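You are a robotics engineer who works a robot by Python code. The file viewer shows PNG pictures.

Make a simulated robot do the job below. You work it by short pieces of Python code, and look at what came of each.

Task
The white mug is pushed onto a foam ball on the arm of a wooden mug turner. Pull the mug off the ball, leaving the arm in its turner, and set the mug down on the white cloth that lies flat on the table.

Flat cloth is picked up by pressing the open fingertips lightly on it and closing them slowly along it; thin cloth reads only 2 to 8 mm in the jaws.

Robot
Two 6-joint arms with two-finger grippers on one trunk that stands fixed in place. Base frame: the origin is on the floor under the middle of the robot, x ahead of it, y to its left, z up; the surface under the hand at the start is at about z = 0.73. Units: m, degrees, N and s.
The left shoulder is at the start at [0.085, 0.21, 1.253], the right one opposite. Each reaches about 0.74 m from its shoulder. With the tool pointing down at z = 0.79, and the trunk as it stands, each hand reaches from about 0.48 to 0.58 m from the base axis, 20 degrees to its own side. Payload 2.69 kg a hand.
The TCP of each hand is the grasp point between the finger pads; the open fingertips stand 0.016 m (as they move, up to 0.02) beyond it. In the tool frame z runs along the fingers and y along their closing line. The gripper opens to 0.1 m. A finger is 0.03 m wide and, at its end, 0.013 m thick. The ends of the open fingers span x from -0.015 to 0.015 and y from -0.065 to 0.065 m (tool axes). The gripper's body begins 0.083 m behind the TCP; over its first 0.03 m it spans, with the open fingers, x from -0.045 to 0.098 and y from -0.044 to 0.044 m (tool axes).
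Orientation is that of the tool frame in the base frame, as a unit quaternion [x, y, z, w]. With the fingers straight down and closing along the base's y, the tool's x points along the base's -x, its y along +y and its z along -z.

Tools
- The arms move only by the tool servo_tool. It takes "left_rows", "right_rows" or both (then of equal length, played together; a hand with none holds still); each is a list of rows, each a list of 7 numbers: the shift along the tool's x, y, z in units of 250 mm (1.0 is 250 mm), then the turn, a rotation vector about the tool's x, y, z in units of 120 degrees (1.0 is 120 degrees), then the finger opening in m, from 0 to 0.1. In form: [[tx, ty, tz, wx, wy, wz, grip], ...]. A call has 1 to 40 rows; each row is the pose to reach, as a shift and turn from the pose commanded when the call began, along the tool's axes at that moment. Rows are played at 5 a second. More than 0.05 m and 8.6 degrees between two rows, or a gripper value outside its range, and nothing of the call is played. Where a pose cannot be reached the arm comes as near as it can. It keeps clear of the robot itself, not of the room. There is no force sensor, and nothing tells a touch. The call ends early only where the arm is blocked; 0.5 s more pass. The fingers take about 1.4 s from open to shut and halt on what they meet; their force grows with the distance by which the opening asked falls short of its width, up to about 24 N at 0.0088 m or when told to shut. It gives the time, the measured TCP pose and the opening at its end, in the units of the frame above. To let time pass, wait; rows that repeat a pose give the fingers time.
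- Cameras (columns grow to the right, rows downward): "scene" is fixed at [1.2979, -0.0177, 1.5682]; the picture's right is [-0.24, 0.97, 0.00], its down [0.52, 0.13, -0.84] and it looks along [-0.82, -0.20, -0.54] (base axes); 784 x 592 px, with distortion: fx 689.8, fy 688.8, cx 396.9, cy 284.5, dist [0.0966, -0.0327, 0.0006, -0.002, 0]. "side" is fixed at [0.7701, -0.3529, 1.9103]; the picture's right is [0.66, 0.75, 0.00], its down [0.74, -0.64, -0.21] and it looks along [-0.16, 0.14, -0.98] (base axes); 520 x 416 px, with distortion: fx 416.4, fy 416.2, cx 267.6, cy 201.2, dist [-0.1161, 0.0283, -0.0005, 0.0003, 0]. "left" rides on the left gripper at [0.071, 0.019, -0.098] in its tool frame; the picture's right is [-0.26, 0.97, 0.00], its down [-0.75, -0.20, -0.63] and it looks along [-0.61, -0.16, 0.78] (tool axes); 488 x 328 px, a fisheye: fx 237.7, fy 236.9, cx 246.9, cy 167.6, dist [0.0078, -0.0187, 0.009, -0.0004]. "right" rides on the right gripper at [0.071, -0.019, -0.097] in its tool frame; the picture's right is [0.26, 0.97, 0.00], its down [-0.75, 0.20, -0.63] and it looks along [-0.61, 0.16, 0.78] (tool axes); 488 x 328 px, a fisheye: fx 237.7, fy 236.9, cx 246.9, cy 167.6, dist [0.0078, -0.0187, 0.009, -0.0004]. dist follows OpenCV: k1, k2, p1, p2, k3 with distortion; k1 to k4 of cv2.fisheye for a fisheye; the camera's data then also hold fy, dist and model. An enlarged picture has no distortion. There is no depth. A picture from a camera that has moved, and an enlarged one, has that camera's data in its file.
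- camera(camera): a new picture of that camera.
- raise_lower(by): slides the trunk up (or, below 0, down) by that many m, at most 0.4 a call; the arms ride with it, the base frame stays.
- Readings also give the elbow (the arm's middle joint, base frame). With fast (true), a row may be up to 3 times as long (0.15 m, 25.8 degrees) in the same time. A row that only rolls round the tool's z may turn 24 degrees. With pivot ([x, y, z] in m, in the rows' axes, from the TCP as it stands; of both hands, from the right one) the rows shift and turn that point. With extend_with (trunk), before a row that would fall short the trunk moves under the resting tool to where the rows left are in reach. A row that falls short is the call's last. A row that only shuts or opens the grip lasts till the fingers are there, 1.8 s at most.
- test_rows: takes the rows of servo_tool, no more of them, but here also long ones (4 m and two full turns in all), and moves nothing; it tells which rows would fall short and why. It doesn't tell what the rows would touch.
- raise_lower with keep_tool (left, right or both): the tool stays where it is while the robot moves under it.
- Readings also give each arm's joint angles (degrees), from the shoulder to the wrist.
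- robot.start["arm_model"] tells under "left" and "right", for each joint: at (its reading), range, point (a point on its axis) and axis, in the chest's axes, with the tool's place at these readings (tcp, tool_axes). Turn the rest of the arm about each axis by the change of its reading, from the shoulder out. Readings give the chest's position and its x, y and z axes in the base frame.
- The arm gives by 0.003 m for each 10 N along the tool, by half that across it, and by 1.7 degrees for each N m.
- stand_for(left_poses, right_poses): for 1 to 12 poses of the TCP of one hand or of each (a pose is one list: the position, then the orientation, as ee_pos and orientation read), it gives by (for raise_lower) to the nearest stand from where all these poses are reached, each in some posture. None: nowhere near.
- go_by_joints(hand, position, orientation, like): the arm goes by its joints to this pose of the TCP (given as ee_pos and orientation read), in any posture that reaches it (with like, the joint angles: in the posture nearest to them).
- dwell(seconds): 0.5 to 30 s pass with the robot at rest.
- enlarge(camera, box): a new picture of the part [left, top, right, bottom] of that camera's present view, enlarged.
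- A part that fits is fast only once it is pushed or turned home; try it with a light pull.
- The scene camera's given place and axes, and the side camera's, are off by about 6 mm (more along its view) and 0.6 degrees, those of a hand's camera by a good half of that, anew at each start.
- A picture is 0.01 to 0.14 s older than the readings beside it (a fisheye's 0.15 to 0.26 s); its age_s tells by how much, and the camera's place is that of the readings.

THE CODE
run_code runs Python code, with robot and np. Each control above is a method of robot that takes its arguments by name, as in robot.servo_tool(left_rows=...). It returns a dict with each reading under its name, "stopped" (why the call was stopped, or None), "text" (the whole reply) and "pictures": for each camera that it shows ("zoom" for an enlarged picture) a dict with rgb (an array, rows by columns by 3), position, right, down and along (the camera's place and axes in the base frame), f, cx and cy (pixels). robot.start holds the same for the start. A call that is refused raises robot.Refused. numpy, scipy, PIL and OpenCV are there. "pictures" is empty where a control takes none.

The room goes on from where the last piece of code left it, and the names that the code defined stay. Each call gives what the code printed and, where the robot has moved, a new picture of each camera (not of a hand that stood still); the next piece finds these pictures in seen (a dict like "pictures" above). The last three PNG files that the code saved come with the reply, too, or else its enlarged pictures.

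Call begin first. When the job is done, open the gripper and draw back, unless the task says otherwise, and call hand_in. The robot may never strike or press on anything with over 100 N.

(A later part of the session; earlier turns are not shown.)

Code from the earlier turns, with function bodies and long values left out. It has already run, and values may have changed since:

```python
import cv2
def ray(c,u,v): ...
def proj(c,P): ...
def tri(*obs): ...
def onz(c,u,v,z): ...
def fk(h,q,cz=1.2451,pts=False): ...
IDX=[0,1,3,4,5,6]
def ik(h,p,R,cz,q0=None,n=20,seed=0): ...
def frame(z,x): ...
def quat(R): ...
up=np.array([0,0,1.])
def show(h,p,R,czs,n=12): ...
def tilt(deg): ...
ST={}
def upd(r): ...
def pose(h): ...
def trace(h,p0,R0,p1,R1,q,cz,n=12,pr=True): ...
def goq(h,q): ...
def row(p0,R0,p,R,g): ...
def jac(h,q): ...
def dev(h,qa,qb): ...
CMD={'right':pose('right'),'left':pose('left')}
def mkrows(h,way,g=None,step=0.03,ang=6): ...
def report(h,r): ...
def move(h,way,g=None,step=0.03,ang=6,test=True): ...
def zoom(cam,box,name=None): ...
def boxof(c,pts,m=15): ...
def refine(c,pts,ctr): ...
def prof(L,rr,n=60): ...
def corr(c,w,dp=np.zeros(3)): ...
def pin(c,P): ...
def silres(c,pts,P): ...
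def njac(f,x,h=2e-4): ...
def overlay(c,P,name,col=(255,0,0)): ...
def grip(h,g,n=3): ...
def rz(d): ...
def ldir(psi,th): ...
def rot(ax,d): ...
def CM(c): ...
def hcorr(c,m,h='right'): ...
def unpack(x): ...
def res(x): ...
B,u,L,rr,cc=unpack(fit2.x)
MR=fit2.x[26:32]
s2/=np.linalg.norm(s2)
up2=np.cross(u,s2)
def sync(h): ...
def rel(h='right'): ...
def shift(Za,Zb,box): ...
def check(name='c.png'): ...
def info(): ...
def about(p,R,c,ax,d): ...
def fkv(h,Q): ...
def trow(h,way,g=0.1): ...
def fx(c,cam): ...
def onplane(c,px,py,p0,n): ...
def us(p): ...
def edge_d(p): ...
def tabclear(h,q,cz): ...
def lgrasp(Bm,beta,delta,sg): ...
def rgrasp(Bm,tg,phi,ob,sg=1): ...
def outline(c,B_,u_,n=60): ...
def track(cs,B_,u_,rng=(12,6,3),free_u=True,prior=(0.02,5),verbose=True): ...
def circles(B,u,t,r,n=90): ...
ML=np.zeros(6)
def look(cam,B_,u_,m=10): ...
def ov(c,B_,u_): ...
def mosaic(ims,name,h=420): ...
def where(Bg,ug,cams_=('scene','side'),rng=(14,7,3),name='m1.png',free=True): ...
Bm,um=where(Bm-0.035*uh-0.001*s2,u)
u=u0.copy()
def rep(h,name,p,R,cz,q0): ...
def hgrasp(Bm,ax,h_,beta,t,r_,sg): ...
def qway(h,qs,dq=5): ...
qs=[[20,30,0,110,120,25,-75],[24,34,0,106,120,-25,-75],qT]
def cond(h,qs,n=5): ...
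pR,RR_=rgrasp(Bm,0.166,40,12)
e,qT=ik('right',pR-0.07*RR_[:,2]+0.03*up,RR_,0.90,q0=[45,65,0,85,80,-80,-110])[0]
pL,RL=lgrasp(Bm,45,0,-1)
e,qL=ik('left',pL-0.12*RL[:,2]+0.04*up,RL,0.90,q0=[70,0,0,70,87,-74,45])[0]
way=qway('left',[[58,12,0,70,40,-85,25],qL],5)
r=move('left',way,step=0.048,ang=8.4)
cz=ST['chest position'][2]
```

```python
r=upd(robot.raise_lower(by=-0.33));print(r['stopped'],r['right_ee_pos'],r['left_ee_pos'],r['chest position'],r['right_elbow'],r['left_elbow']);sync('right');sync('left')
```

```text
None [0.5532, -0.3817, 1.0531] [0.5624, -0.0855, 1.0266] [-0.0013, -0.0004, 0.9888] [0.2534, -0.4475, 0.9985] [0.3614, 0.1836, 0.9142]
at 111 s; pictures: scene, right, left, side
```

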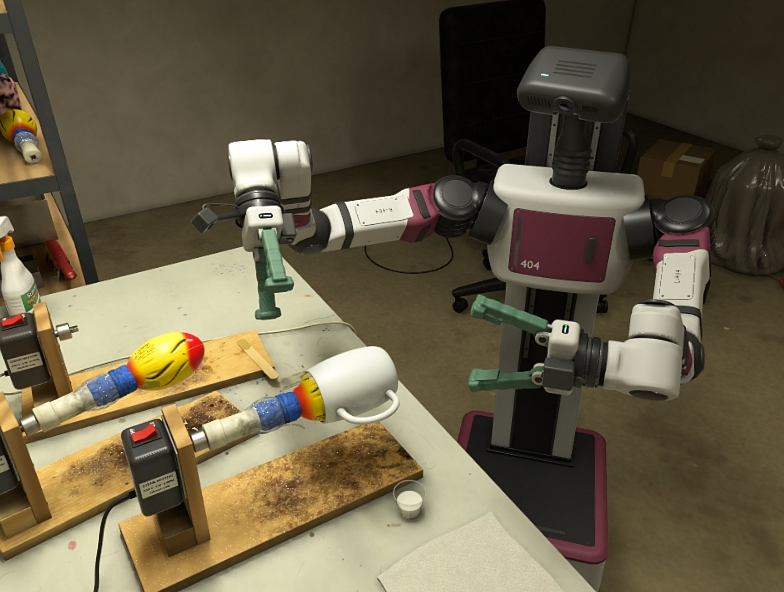

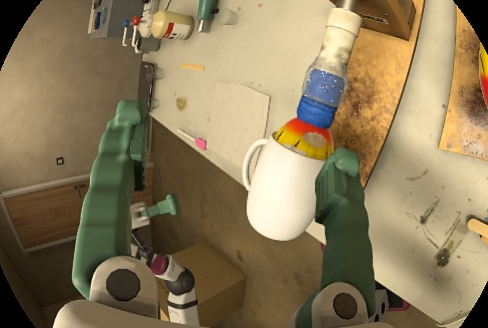

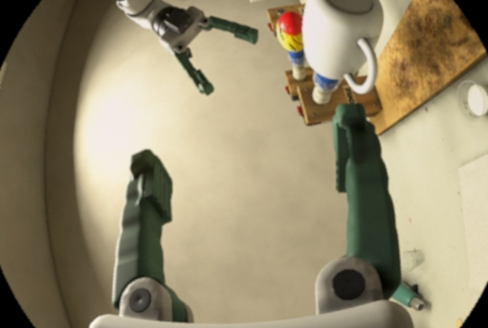

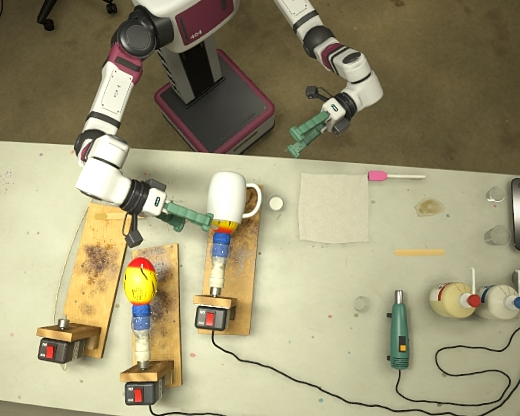

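```python
r=upd(robot.raise_lower(by=-0.085));print(r['stopped'],r['right_ee_pos'],r['left_ee_pos'],r['chest position']);sync('right');sync('left')
pL,RL=lgrasp(Bm,45,0,-1)
move('left',[(pL-0.07*RL[:,2],RL)],g=0.05,step=0.015);upd(robot.dwell(seconds=1));sync('left')
HC=np.array([(23,46),(21,58),(24,68),(29,75),(41,80.5),(57,82.5),(76,79),(90,70),(98,59),(102,46)])/1000
def hpts(B_,u_,h_): return B_+HC[:,:1]*u_+HC[:,1:]*h_
def look(cam,B_,u_,m=10,h_=None):
    c=robot.camera(camera=cam)['pictures'][cam];Pm=circles(B_,u_,*prof(L,rr,8),n=16)
    if h_ is not None: Pm=np.vstack([Pm,hpts(B_,u_,h_)])
    z=zoom(cam,boxof(c,Pm,m))
    return hcorr(z,MR) if cam=='right' else hcorr(z,ML,'left') if cam=='left' else fx(z,cam)
def ovh(c,B_,u_,h_):
    im=ov(c,B_,u_);cv2.polylines(im,[np.round(pin(c,hpts(B_,u_,h_))).astype(np.int32)],False,(0,0,255),1);return im
cs={k:look(k,Bm,u,14,s2) for k in('scene','side','right','left')}
Bf,_=track([cs['scene'],cs['side']],Bm,u,free_u=False);Br,_=track([cs['right']],Bm,u,free_u=False,rng=(20,10,4));Bl,_=track([cs['left']],Bm,u,free_u=False,rng=(25,12,4))
mosaic([ovh(cs[k],Bf,u,s2) for k in('scene','side')],'m1.png',520);mosaic([ovh(cs['right'],Br,u,s2),ovh(cs['left'],Bl,u,s2)],'m2.png',520)
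```

```text
None [0.5515, -0.3807, 0.9686] [0.5627, -0.0849, 0.9421] [-0.0009, 0.0006, 0.9009]
left stopped None pos [ 0.5659 -0.1372  0.9011] err mm [ 1.7 -2.   0.2] deg [ 0.  -0.3  0.1] w 0.0503 q [68.5, -0.5, 0.0, 66.6, 86.6, -73.3, 44.2] cz 0.9009 t 113.8
track [ 0.4871 -0.2319  0.9007] [ 0.6794 -0.7329 -0.0349] median px 0.47 n 110
track [ 0.4872 -0.235   0.8996] [ 0.6795 -0.7329 -0.0349] median px 0.70 n 52
track [ 0.4905 -0.2358  0.9019] [ 0.6795 -0.7329 -0.0349] median px 0.63 n 48
at 115 s; pictures: scene, right, left, side, m1.png, m2.png
```

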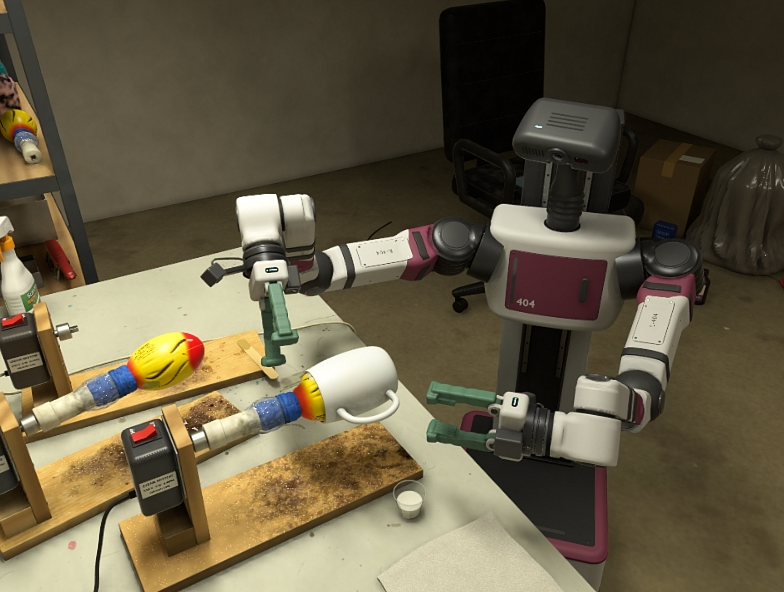

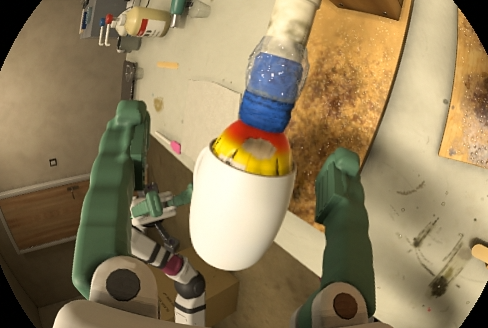

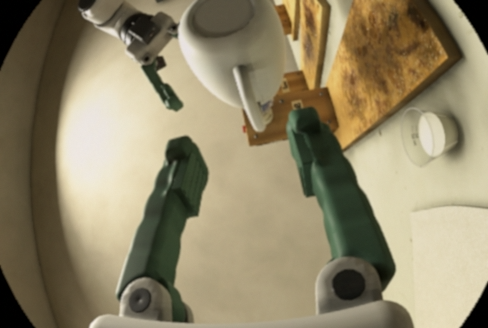

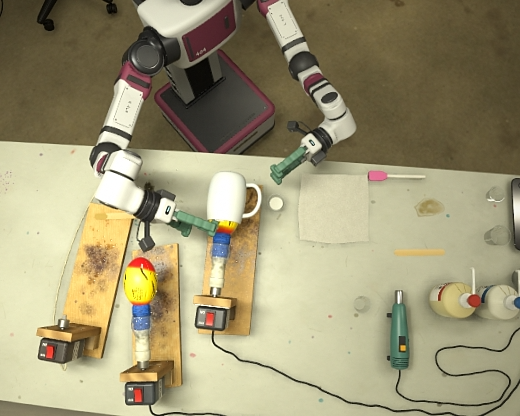

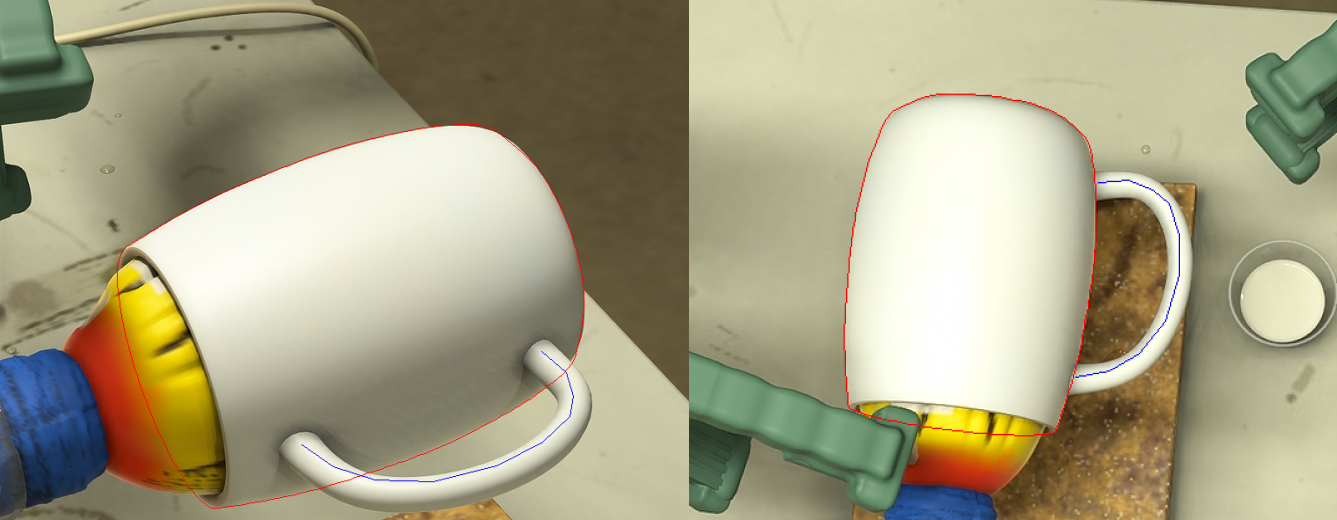

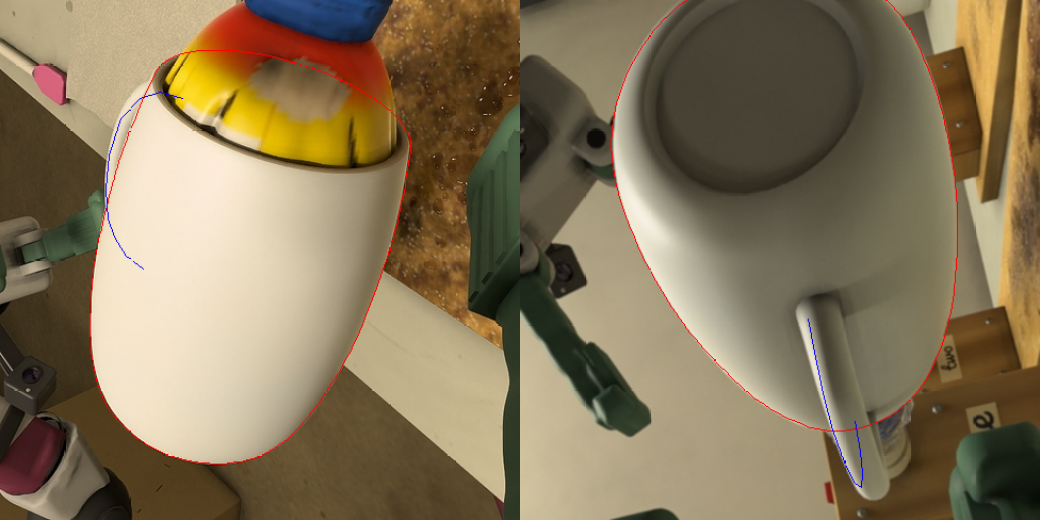

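```python
Bm=Bf.copy();dl0=-2.5
pL,RL=lgrasp(Bm,45,dl0,-1)
move('left',[(pL-0.03*RL[:,2],RL),(pL-0.004*RL[:,2],RL)],g=0.04,step=0.008);upd(robot.dwell(seconds=0.7));print(RL.T@(pose('left')[0]-pL))
def zat(cam,P_,w=0.06):
    c=robot.camera(camera=cam)['pictures'][cam];q=proj(c,P_)[0];d=np.linalg.norm(P_-c['position']);m=max(w*c['f']/d,12);H,W=c['rgb'].shape[:2]
    z=zoom(cam,[max(0,q[0]-m*1.3),max(0,q[1]-m),min(W,q[0]+m*1.3),min(H,q[1]+m)])
    return hcorr(z,MR) if cam=='right' else hcorr(z,ML,'left') if cam=='left' else fx(z,cam)
def mark(c,h):
    p,R=pose(h);w=ST[h+'_width'];im=c['rgb'].copy()
    for sg in(1,-1):
        Pp=np.array([[x,sg*(w/2+y),z] for x,y,z in((-.015,.013,.004),(-.015,.013,.018),(.015,.013,.018),(.015,.013,.004))])@R.T+p
        cv2.polylines(im,[np.round(pin(c,Pp)).astype(np.int32)],False,(255,0,0),1)
    q=pin(c,p[None])[0];cv2.circle(im,(int(q[0]),int(q[1])),3,(255,0,255),-1);return im
mosaic([mark(zat(k,pL),'left') for k in('scene','side')],'m1.png',560);mosaic([mark(zat('left',pL,0.045),'left')],'m2.png',500)
```

```text
left stopped None pos [ 0.5604 -0.2     0.8953] err mm [-1.3  0.9 -1.1] deg [ 0.3  0.2 -0.2] w 0.0404 q [74.3, -7.3, 0.0, 54.5, 85.4, -67.0, 39.4] cz 0.9009 t 117.1
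[ 0.0012  0.0015 -0.0049]
at 118 s; pictures: scene, left, side, m1.png, m2.png
```

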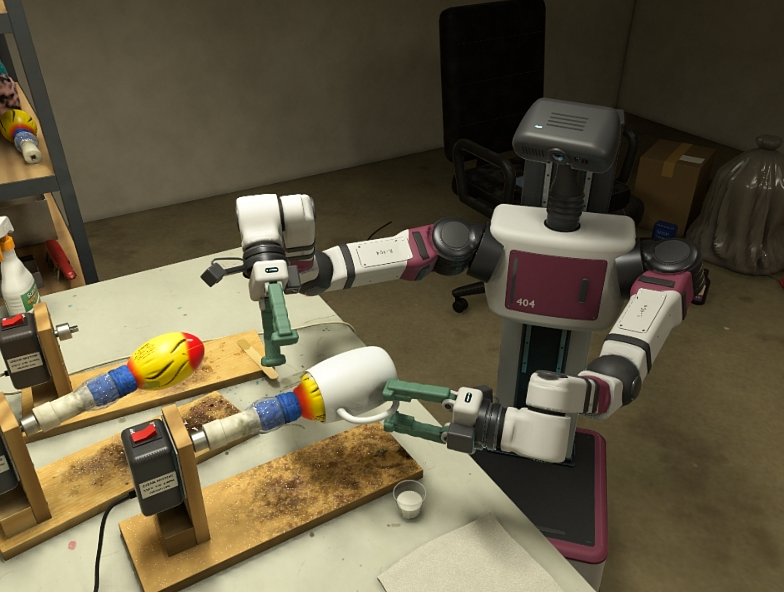

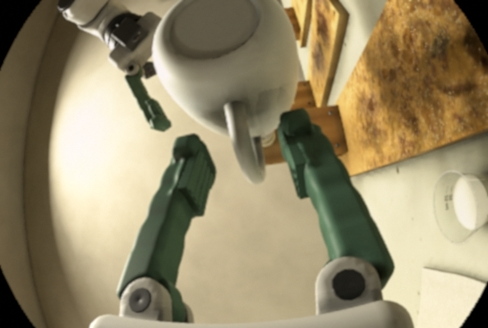

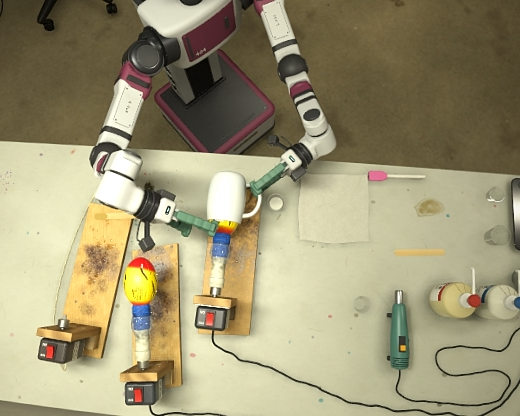

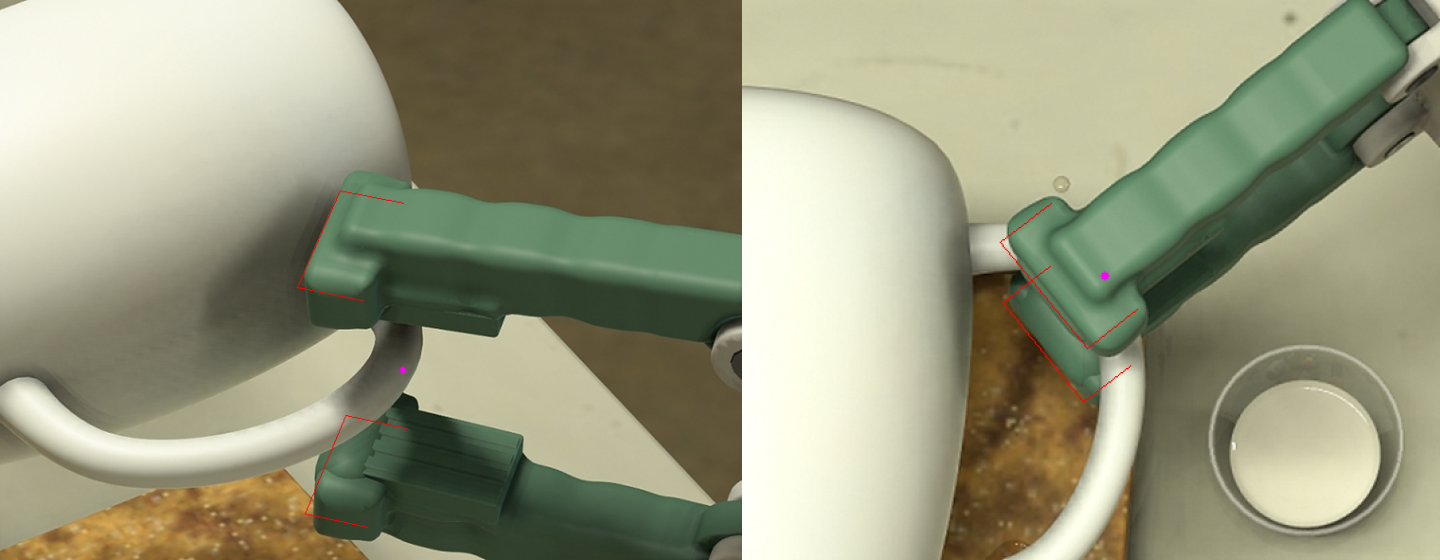

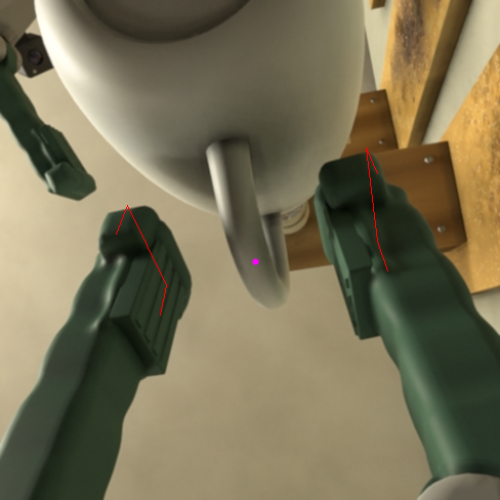

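```python
def hdir(d): return s2*np.cos(np.radians(d))+up2*np.sin(np.radians(d))
pL,RL=hgrasp(Bm,u,hdir(dl0),45,0.033,0.072,-1)
sync('left');move('left',[(pL,RL)],step=0.003);upd(robot.dwell(seconds=0.5));print(RL.T@(pose('left')[0]-pL))
grip('left',0.0,n=4);upd(robot.dwell(seconds=0.5));print(RL.T@(pose('left')[0]-pL),ST['left_width'])
mosaic([zat(k,pL)['rgb'] for k in('scene','side')],'m1.png',560);mosaic([zat('left',pL,0.045)['rgb']],'m2.png',500)
```

```text
left stopped None pos [ 0.5622 -0.2082  0.8962] err mm [ 0.  -1.1 -0.2] deg [-0.1  0.4 -0.1] w 0.0404 q [76.4, -7.4, 0.0, 50.5, 87.2, -65.8, 37.0] cz 0.9009 t 118.7
[0.     0.0004 0.001 ]
left stopped None pos [ 0.5625 -0.2075  0.8958] err mm [ 0.3 -0.4 -0.6] deg [-0.   0.4 -0.1] w 0.0033 q [76.5, -7.5, 0.0, 50.3, 87.1, -65.8, 36.8] cz 0.8998 t 121.2
[-0.0004  0.0006  0.0004] 0.0033
at 122 s; pictures: scene, left, side, m1.png, m2.png
```

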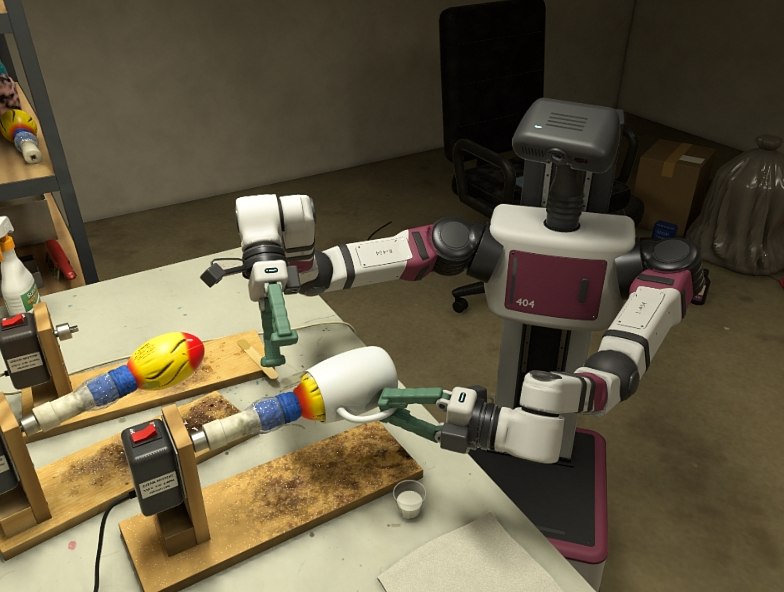

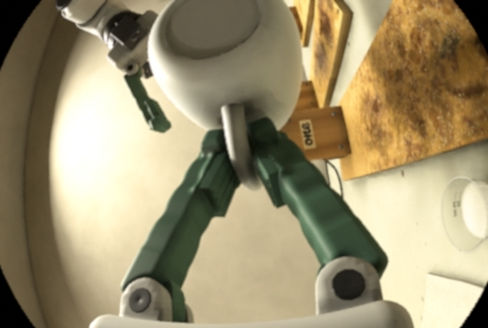

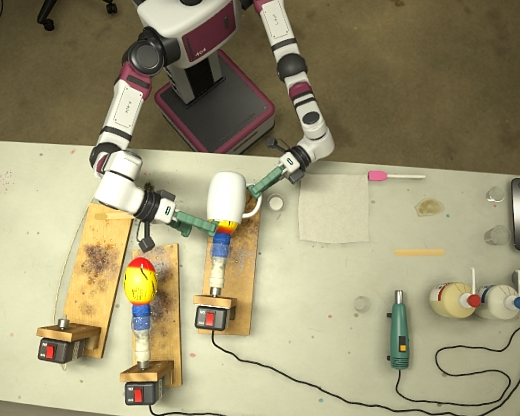

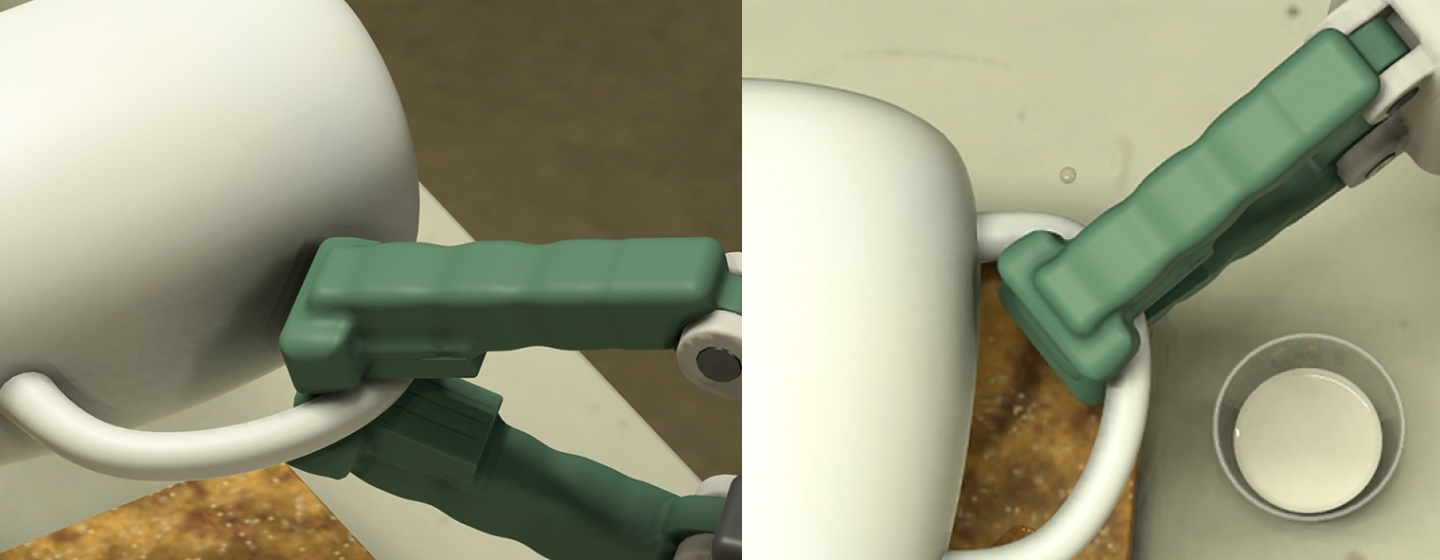

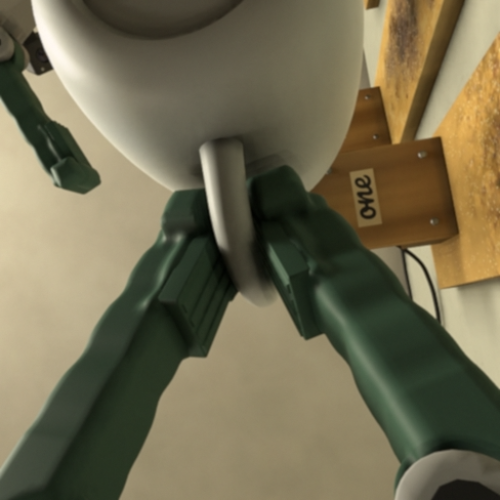

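```python
sync('left');pc,Rc=CMD['left']
way=[about(pc,Rc,Bm,u,d) for d in np.linspace(3,42,14)]
r=move('left',way);upd(robot.dwell(seconds=0.5))
Bm2,_=where(Bm,u,free=False,name=None)
sync('right');pR,RR_=rgrasp(Bm2,0.166,40,12)
move('right',[(pR-0.06*RR_[:,2],RR_),(pR-0.004*RR_[:,2],RR_)],g=0.075,step=0.01);upd(robot.dwell(seconds=0.7));print(RR_.T@(pose('right')[0]-pR))
mosaic([mark(zat(k,pR,0.08),'right') for k in('scene','side')],'m1.png',520);mosaic([mark(zat('right',pR,0.05),'right')],'m2.png',500)
```

```text
left stopped None pos [ 0.5519 -0.2195  0.9441] err mm [-0.1  0.1 -0.7] deg [ 0.2 -0.1  0.4] w 0.0033 q [94.8, -9.3, 0.0, 47.8, 60.0, -79.7, 31.3] cz 0.8998 t 124.9
track [ 0.488  -0.2311  0.901 ] [ 0.6794 -0.7329 -0.0349] median px 0.48 n 101
  mug from start: along -0.1453 side -0.0081 up 0.0007  yaw -0.0 pitch -2.0
right stopped None pos [ 0.5977 -0.3536  0.8995] err mm [-0.4  0.7  1.8] deg [ 0.  -0.3  0.1] w 0.0748 q [52.9, 57.2, 0.0, 92.0, 73.0, -89.8, -100.6] cz 0.8998 t 128.3
[-0.0006 -0.0016 -0.0051]
at 129 s; pictures: scene, right, left, side, m1.png, m2.png
```

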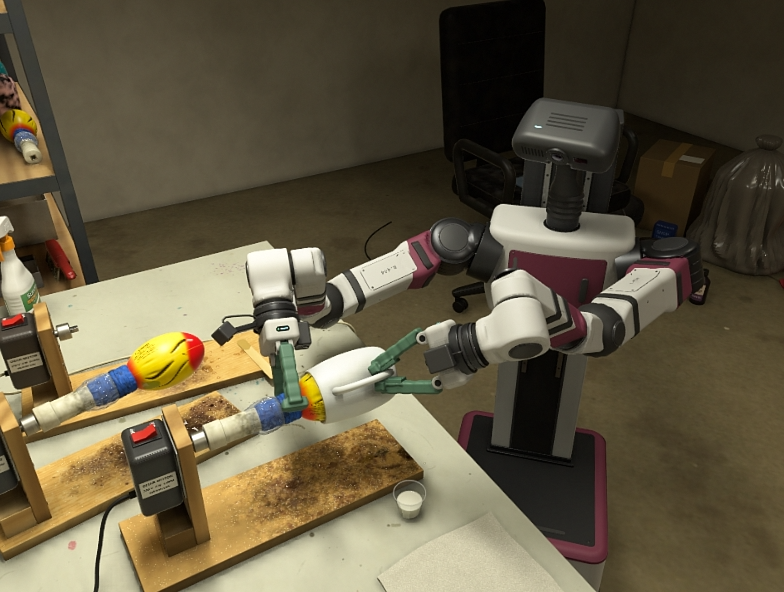

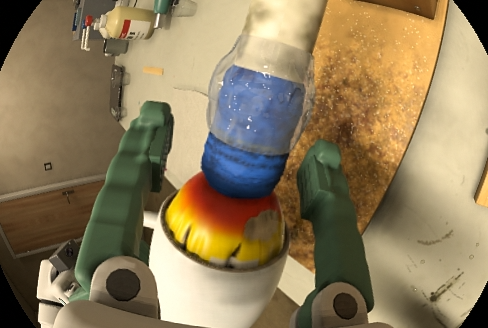

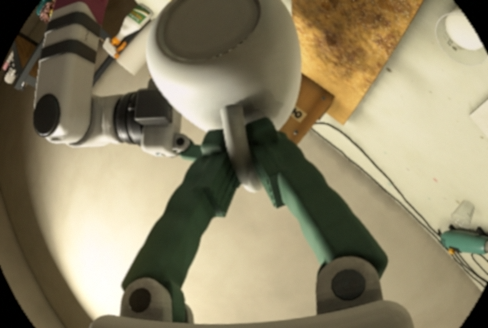

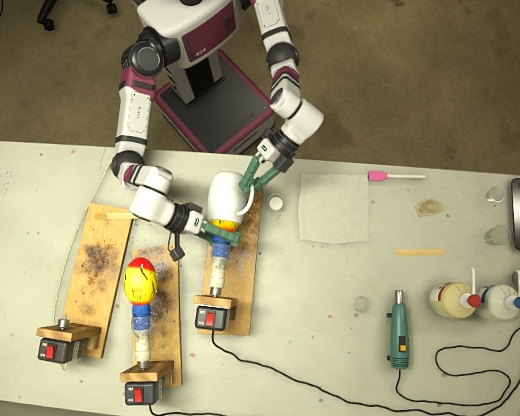

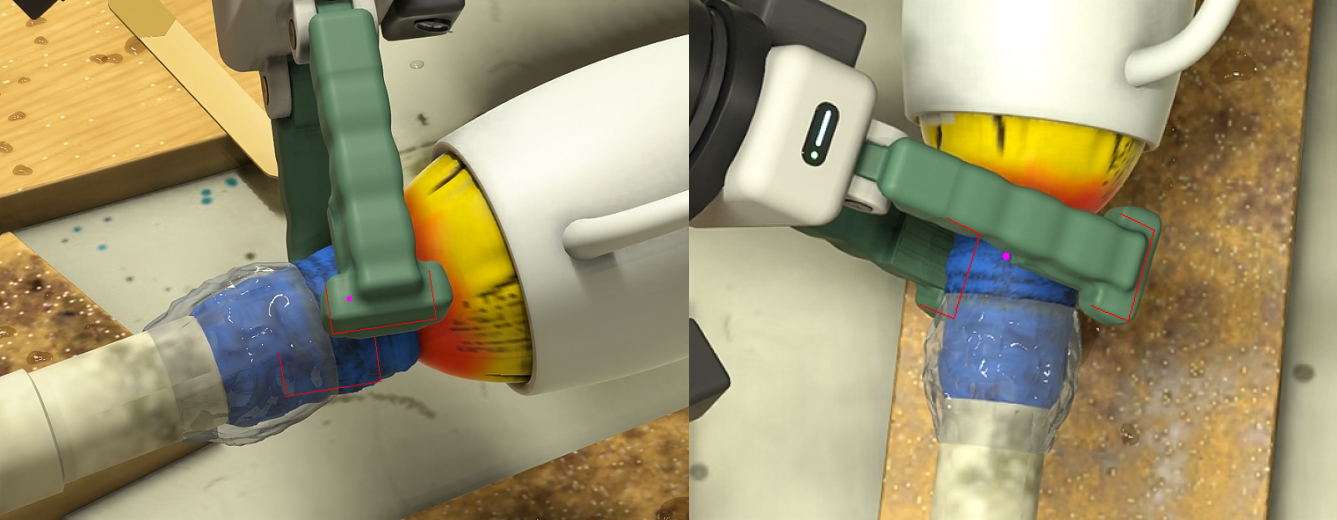

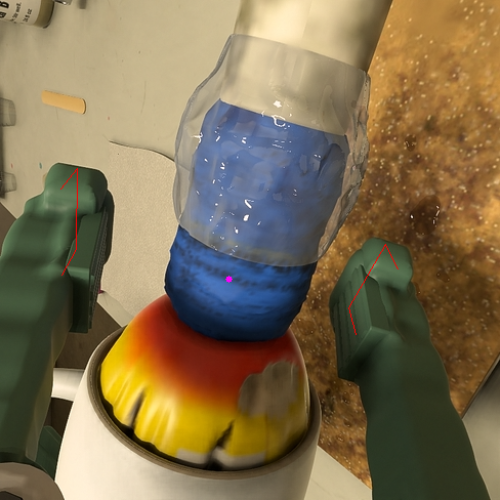

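```python
sync('right');pR2=pR+0.001*RR_[:,1]+0.002*RR_[:,2]+0.001*u
move('right',[(pR2,RR_)],step=0.003);upd(robot.dwell(seconds=0.5));print(RR_.T@(pose('right')[0]-pR2))
grip('right',0.02,n=5);print(RR_.T@(pose('right')[0]-pR2))
REF2=zoom('scene',[100,330,440,592])
def check2(name='c.png'):
    Z=zoom('scene',[100,330,440,592],name)
    print('  px shift (0.6mm each): motor',shift(REF2,Z,(70,340,180,420)),'board',shift(REF2,Z,(640,290,720,360)),'socket+pipe',shift(REF2,Z,(225,205,300,270)),'rim',shift(REF2,Z,(485,150,535,215)))
    return Z
sync('left');pLc,RLc=CMD['left']
move('left',[(pLc-0.012*u,RLc)],step=0.002);report('right',ST);Z=check2('c2.png')
mosaic([zat('left',pose('left')[0],0.045)['rgb'],zat('right',pR,0.06)['rgb']],'m2.png',450)
```

```text
right stopped None pos [ 0.6011 -0.3539  0.8914] err mm [-1.3 -0.7 -1.7] deg [-0.   0.3  0.2] w 0.0748 q [53.0, 56.1, 0.0, 90.7, 72.0, -90.0, -101.7] cz 0.8998 t 130.1
[-0.0005  0.0019 -0.0001]
right stopped None pos [ 0.6007 -0.3524  0.8928] err mm [-1.7  0.8 -0.3] deg [0.1 0.3 0.2] w 0.0383 q [53.3, 56.0, 0.0, 90.3, 72.0, -90.0, -101.7] cz 0.8998 t 132.7
[-0.0016  0.0007 -0.0007]
left stopped None pos [ 0.5437 -0.2109  0.9462] err mm [-0.  -0.3  1.7] deg [ 0.2 -0.1 -0.1] w 0.0026 q [90.9, -9.6, 0.0, 56.4, 58.2, -83.4, 34.8] cz 0.9007 t 134.6
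right stopped None pos [ 0.6007 -0.3517  0.8933] err mm [-1.7  1.5  0.2] deg [0.2 0.3 0.5] w 0.0383 q [53.0, 56.1, 0.0, 90.7, 72.4, -89.9, -101.7] cz 0.9007 t 134.6
  px shift (0.6mm each): motor (5, 0, 0.97) board (3, -2, 0.73) socket+pipe (5, 0, 0.98) rim (20, -10, 0.77)
at 135 s; pictures: scene, right, left, side, c2.png, m2.png
```

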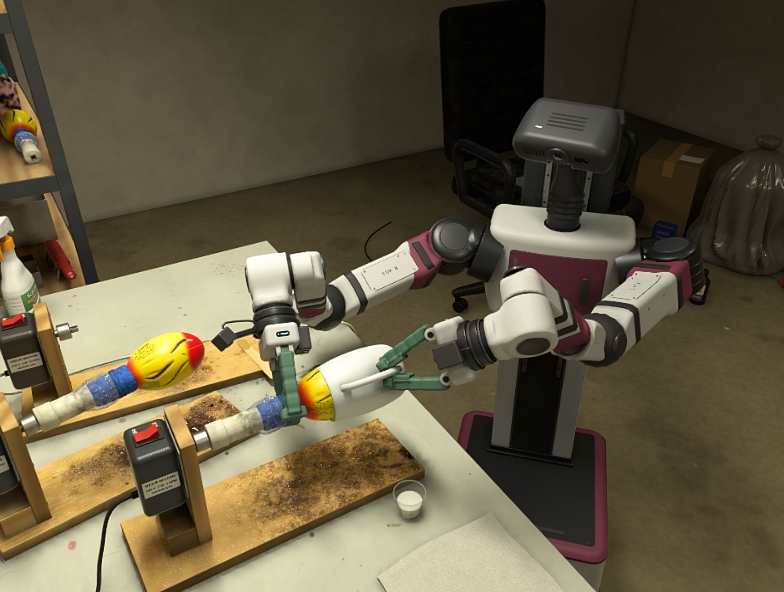

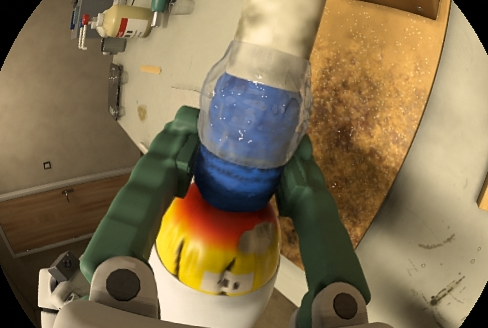

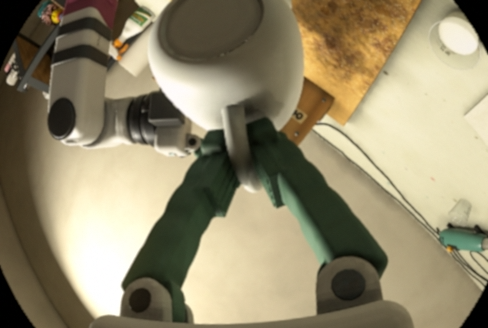

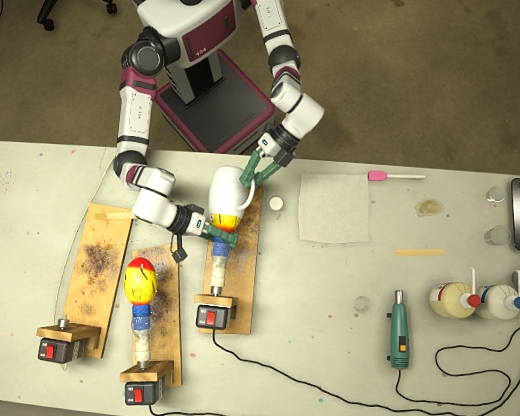

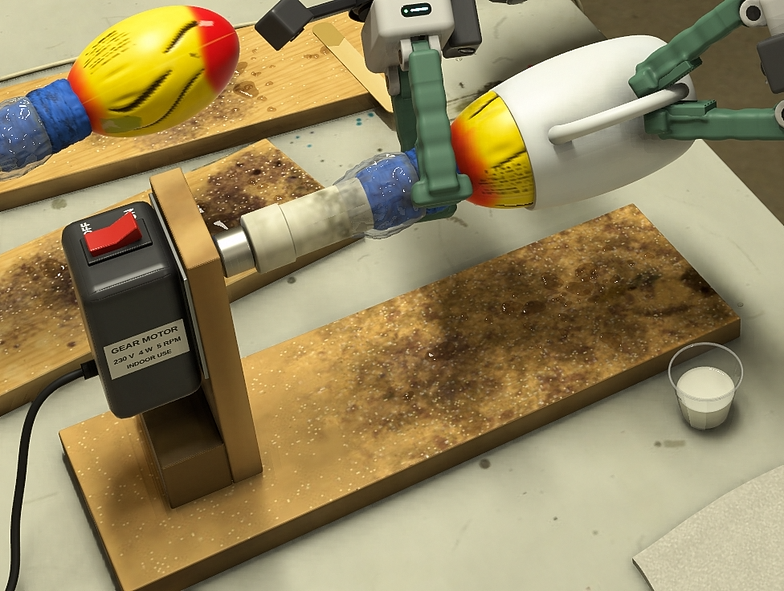

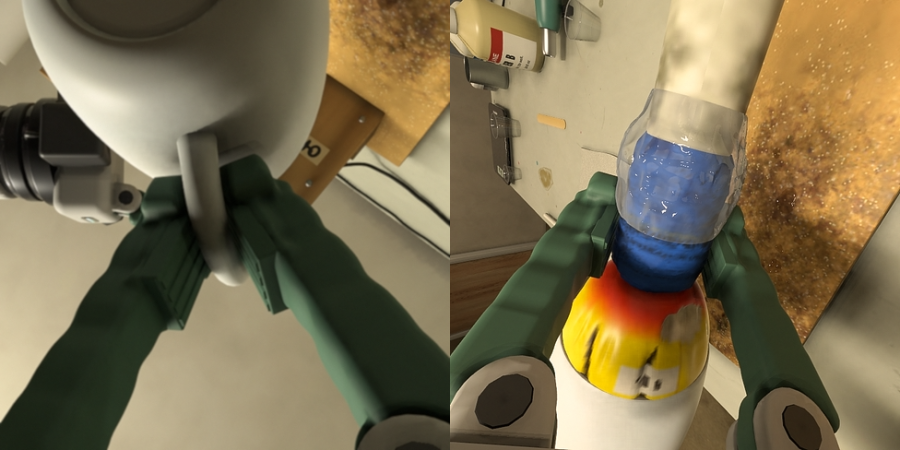

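```python
ims=[]
for d in (0.027,0.042):
    move('left',[(pLc-d*u,RLc)],step=0.002);report('right',ST);Z=check2(None);ims.append(Z['rgb'][:330,330:])
mosaic(ims,'m1.png',480)
Bn,un_=where(Bm2-0.042*u,u,name='m2.png')
```

```text
left stopped None pos [ 0.5326 -0.1995  0.9469] err mm [-1.   0.1  1.9] deg [ 0.  -0.1 -0.1] w 0.0026 q [87.0, -9.9, 0.0, 65.1, 56.8, -87.4, 38.5] cz 0.9007 t 136.5
right stopped None pos [ 0.6007 -0.3516  0.8933] err mm [-1.7  1.6  0.2] deg [0.  0.3 0.4] w 0.0383 q [53.1, 56.0, 0.0, 90.7, 72.3, -89.9, -101.6] cz 0.9007 t 136.5
  px shift (0.6mm each): motor (5, 0, 0.97) board (3, -2, 0.64) socket+pipe (5, 0, 0.98) rim (45, -6, 0.7)
left stopped None pos [ 0.5234 -0.1901  0.9481] err mm [ 0.  -1.5  2.5] deg [ 0.  -0.1 -0.1] w 0.0026 q [84.1, -10.0, 0.0, 72.0, 56.2, -90.7, 41.3] cz 0.9007 t 138.4
right stopped None pos [ 0.6008 -0.3516  0.8933] err mm [-1.6  1.6  0.2] deg [0.  0.3 0.4] w 0.0383 q [53.1, 56.0, 0.0, 90.8, 72.2, -89.9, -101.6] cz 0.9007 t 138.4
  px shift (0.6mm each): motor (5, 0, 0.97) board (3, -2, 0.63) socket+pipe (5, 0, 0.98) rim (63, -26, 0.74)
track [ 0.4598 -0.198   0.9027] [ 0.6764 -0.7354 -0.0414] median px 0.41 n 86
  mug from start: along -0.1888 side -0.0063 up 0.0024  yaw -0.2 pitch -2.4
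at 138 s; pictures: scene, left, side, m1.png, m2.png
```

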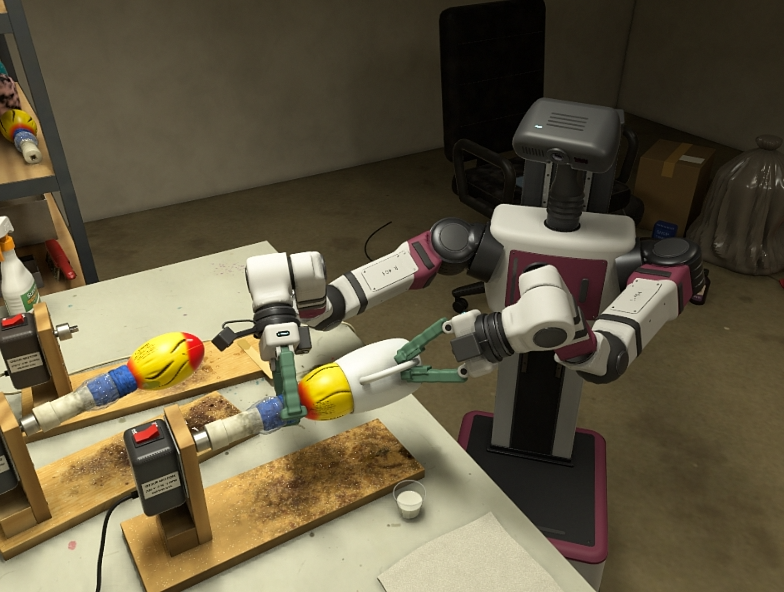

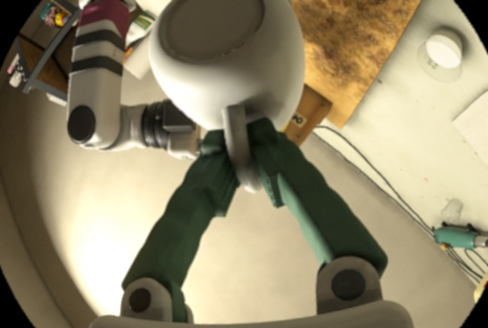

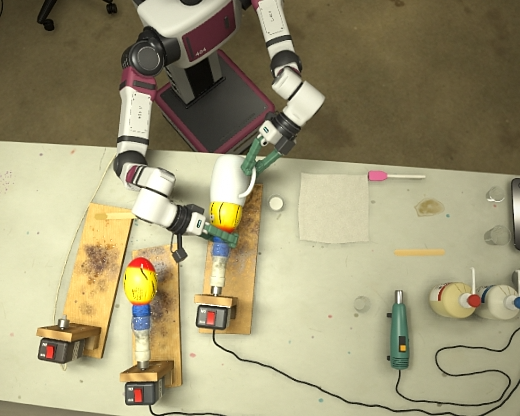

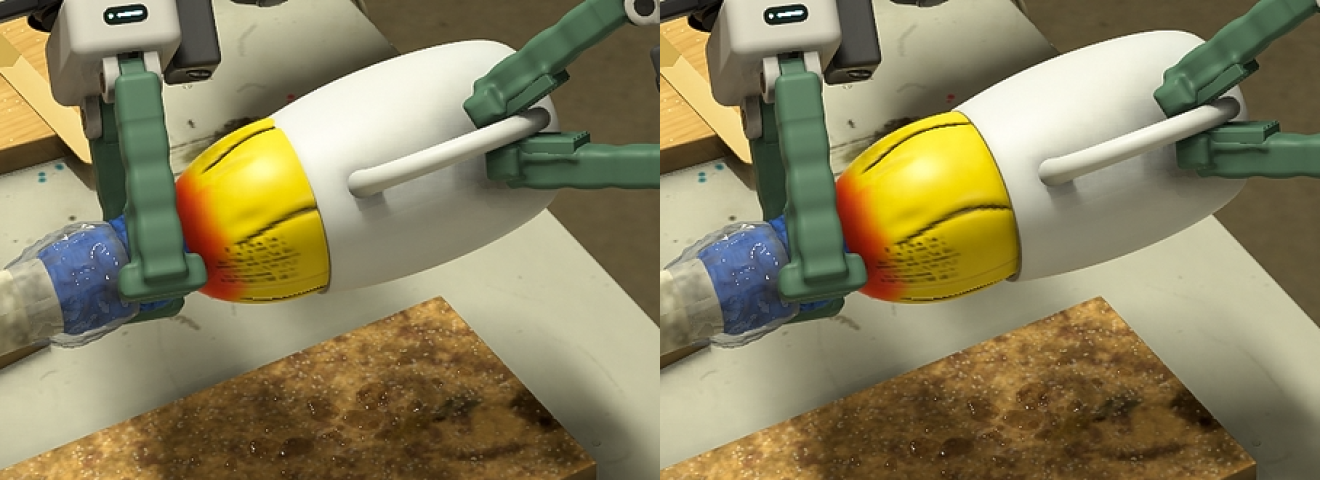

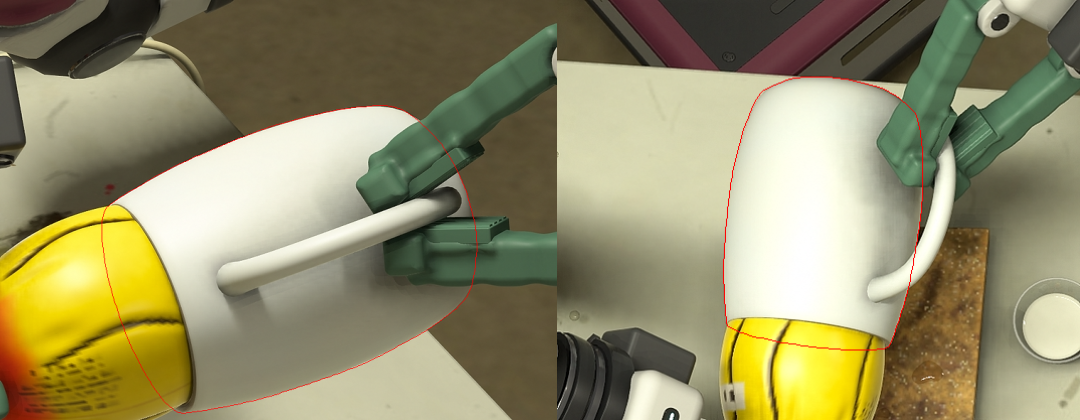

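```python
ims=[]
for d in (0.052,0.062):
    move('left',[(pLc-d*u-0.001*up,RLc)],step=0.002);Z=zoom('scene',[240,310,470,480]);ims.append(Z['rgb'])
mosaic(ims,'m1.png',480)
Bn,un_=where(Bm2-0.063*u,u,name='m2.png')
```

```text
left stopped None pos [ 0.5166 -0.1811  0.9463] err mm [0.  0.2 1.4] deg [ 0.1 -0.1 -0.2] w 0.0026 q [82.1, -10.1, 0.0, 76.3, 55.9, -92.9, 42.9] cz 0.9007 t 139.9
left stopped None pos [ 0.5088 -0.1736  0.9461] err mm [-1.   0.4  0.8] deg [ 0.1 -0.1 -0.2] w 0.0026 q [80.4, -10.1, 0.0, 80.6, 55.8, -95.1, 44.8] cz 0.9007 t 141.5
track [ 0.4465 -0.1816  0.9013] [ 0.686  -0.7252 -0.0589] median px 0.36 n 83
  mug from start: along -0.2099 side -0.0049 up 0.0011  yaw 0.6 pitch -3.4
at 141 s; pictures: scene, left, side, m1.png, m2.png
```

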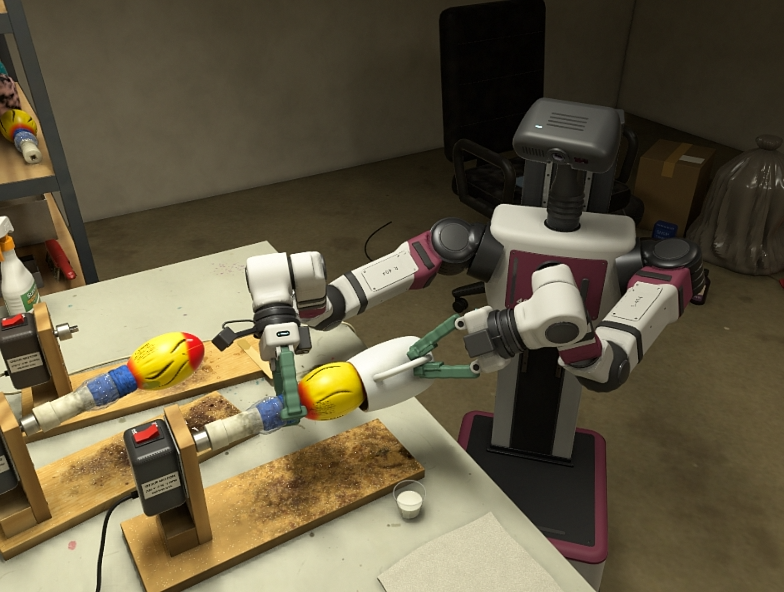

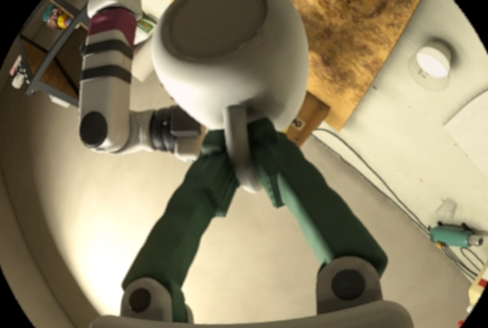

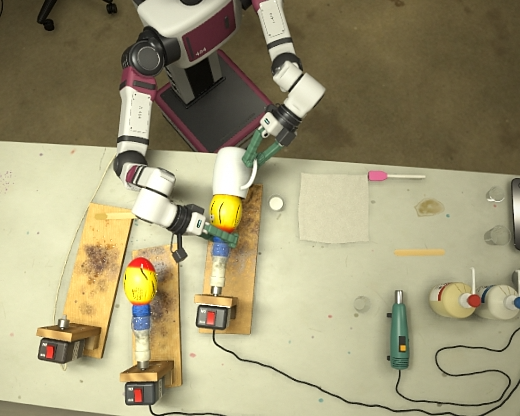

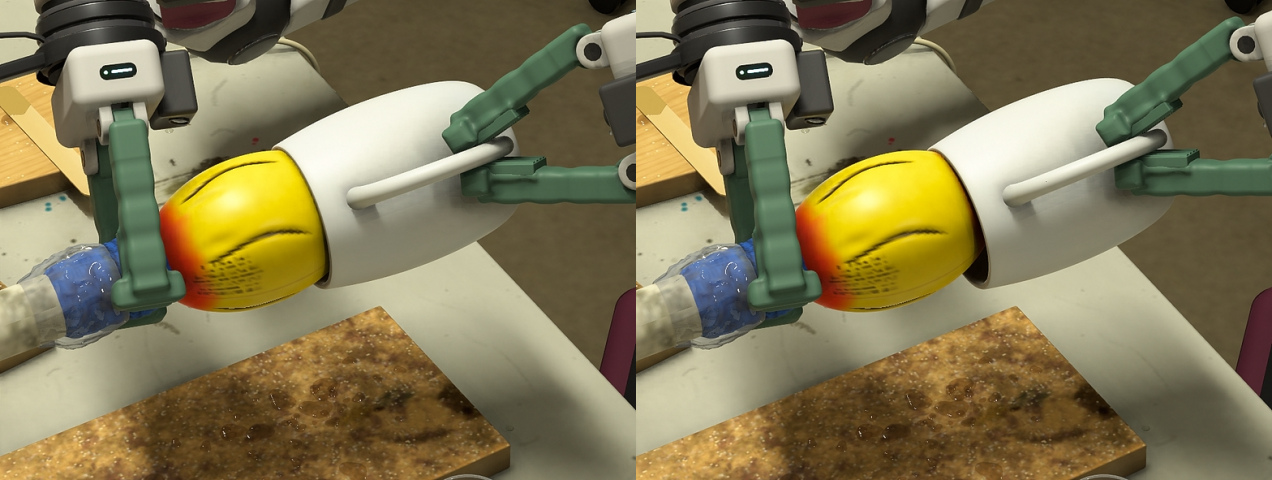

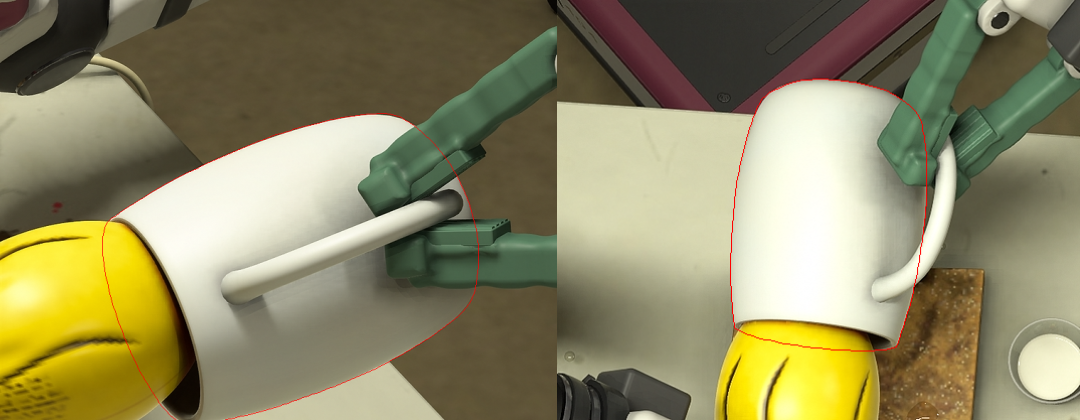

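```python
pc,Rc=CMD['left'];ax0=Bm2-0.062*u
for d in (8,14,20,28):
    p,R=about(pc,Rc,ax0,u,d);print(d,trow('left',[(p,R),(p-0.03*u,R)],0.0)[:120])
move('left',[(pc-0.01*u,Rc)],step=0.002);Z=zoom('scene',[240,310,470,480],'m1.png')
Bn,un_=where(Bn-0.01*u,un_,name='m2.png')
```

```text
8 every row is in reach
14 every row is in reach
20 every row is in reach
28 left hand would fall short: row 1, 2 (row 1: the arm would meet the robot's body; short by 0.009 m and 8.0 degrees; anot
left stopped None pos [ 0.5019 -0.1667  0.9468] err mm [-1.1 -0.1  1.2] deg [ 0.1 -0.1 -0.2] w 0.0024 q [78.8, -10.0, 0.0, 84.6, 56.0, -97.2, 46.6] cz 0.9007 t 142.7
track [ 0.4406 -0.1709  0.9014] [ 0.6918 -0.7152 -0.0995] median px 0.51 n 101
  mug from start: along -0.2217 side -0.0020 up 0.0011  yaw 1.2 pitch -5.7
at 143 s; pictures: scene, left, side, m1.png, m2.png
```

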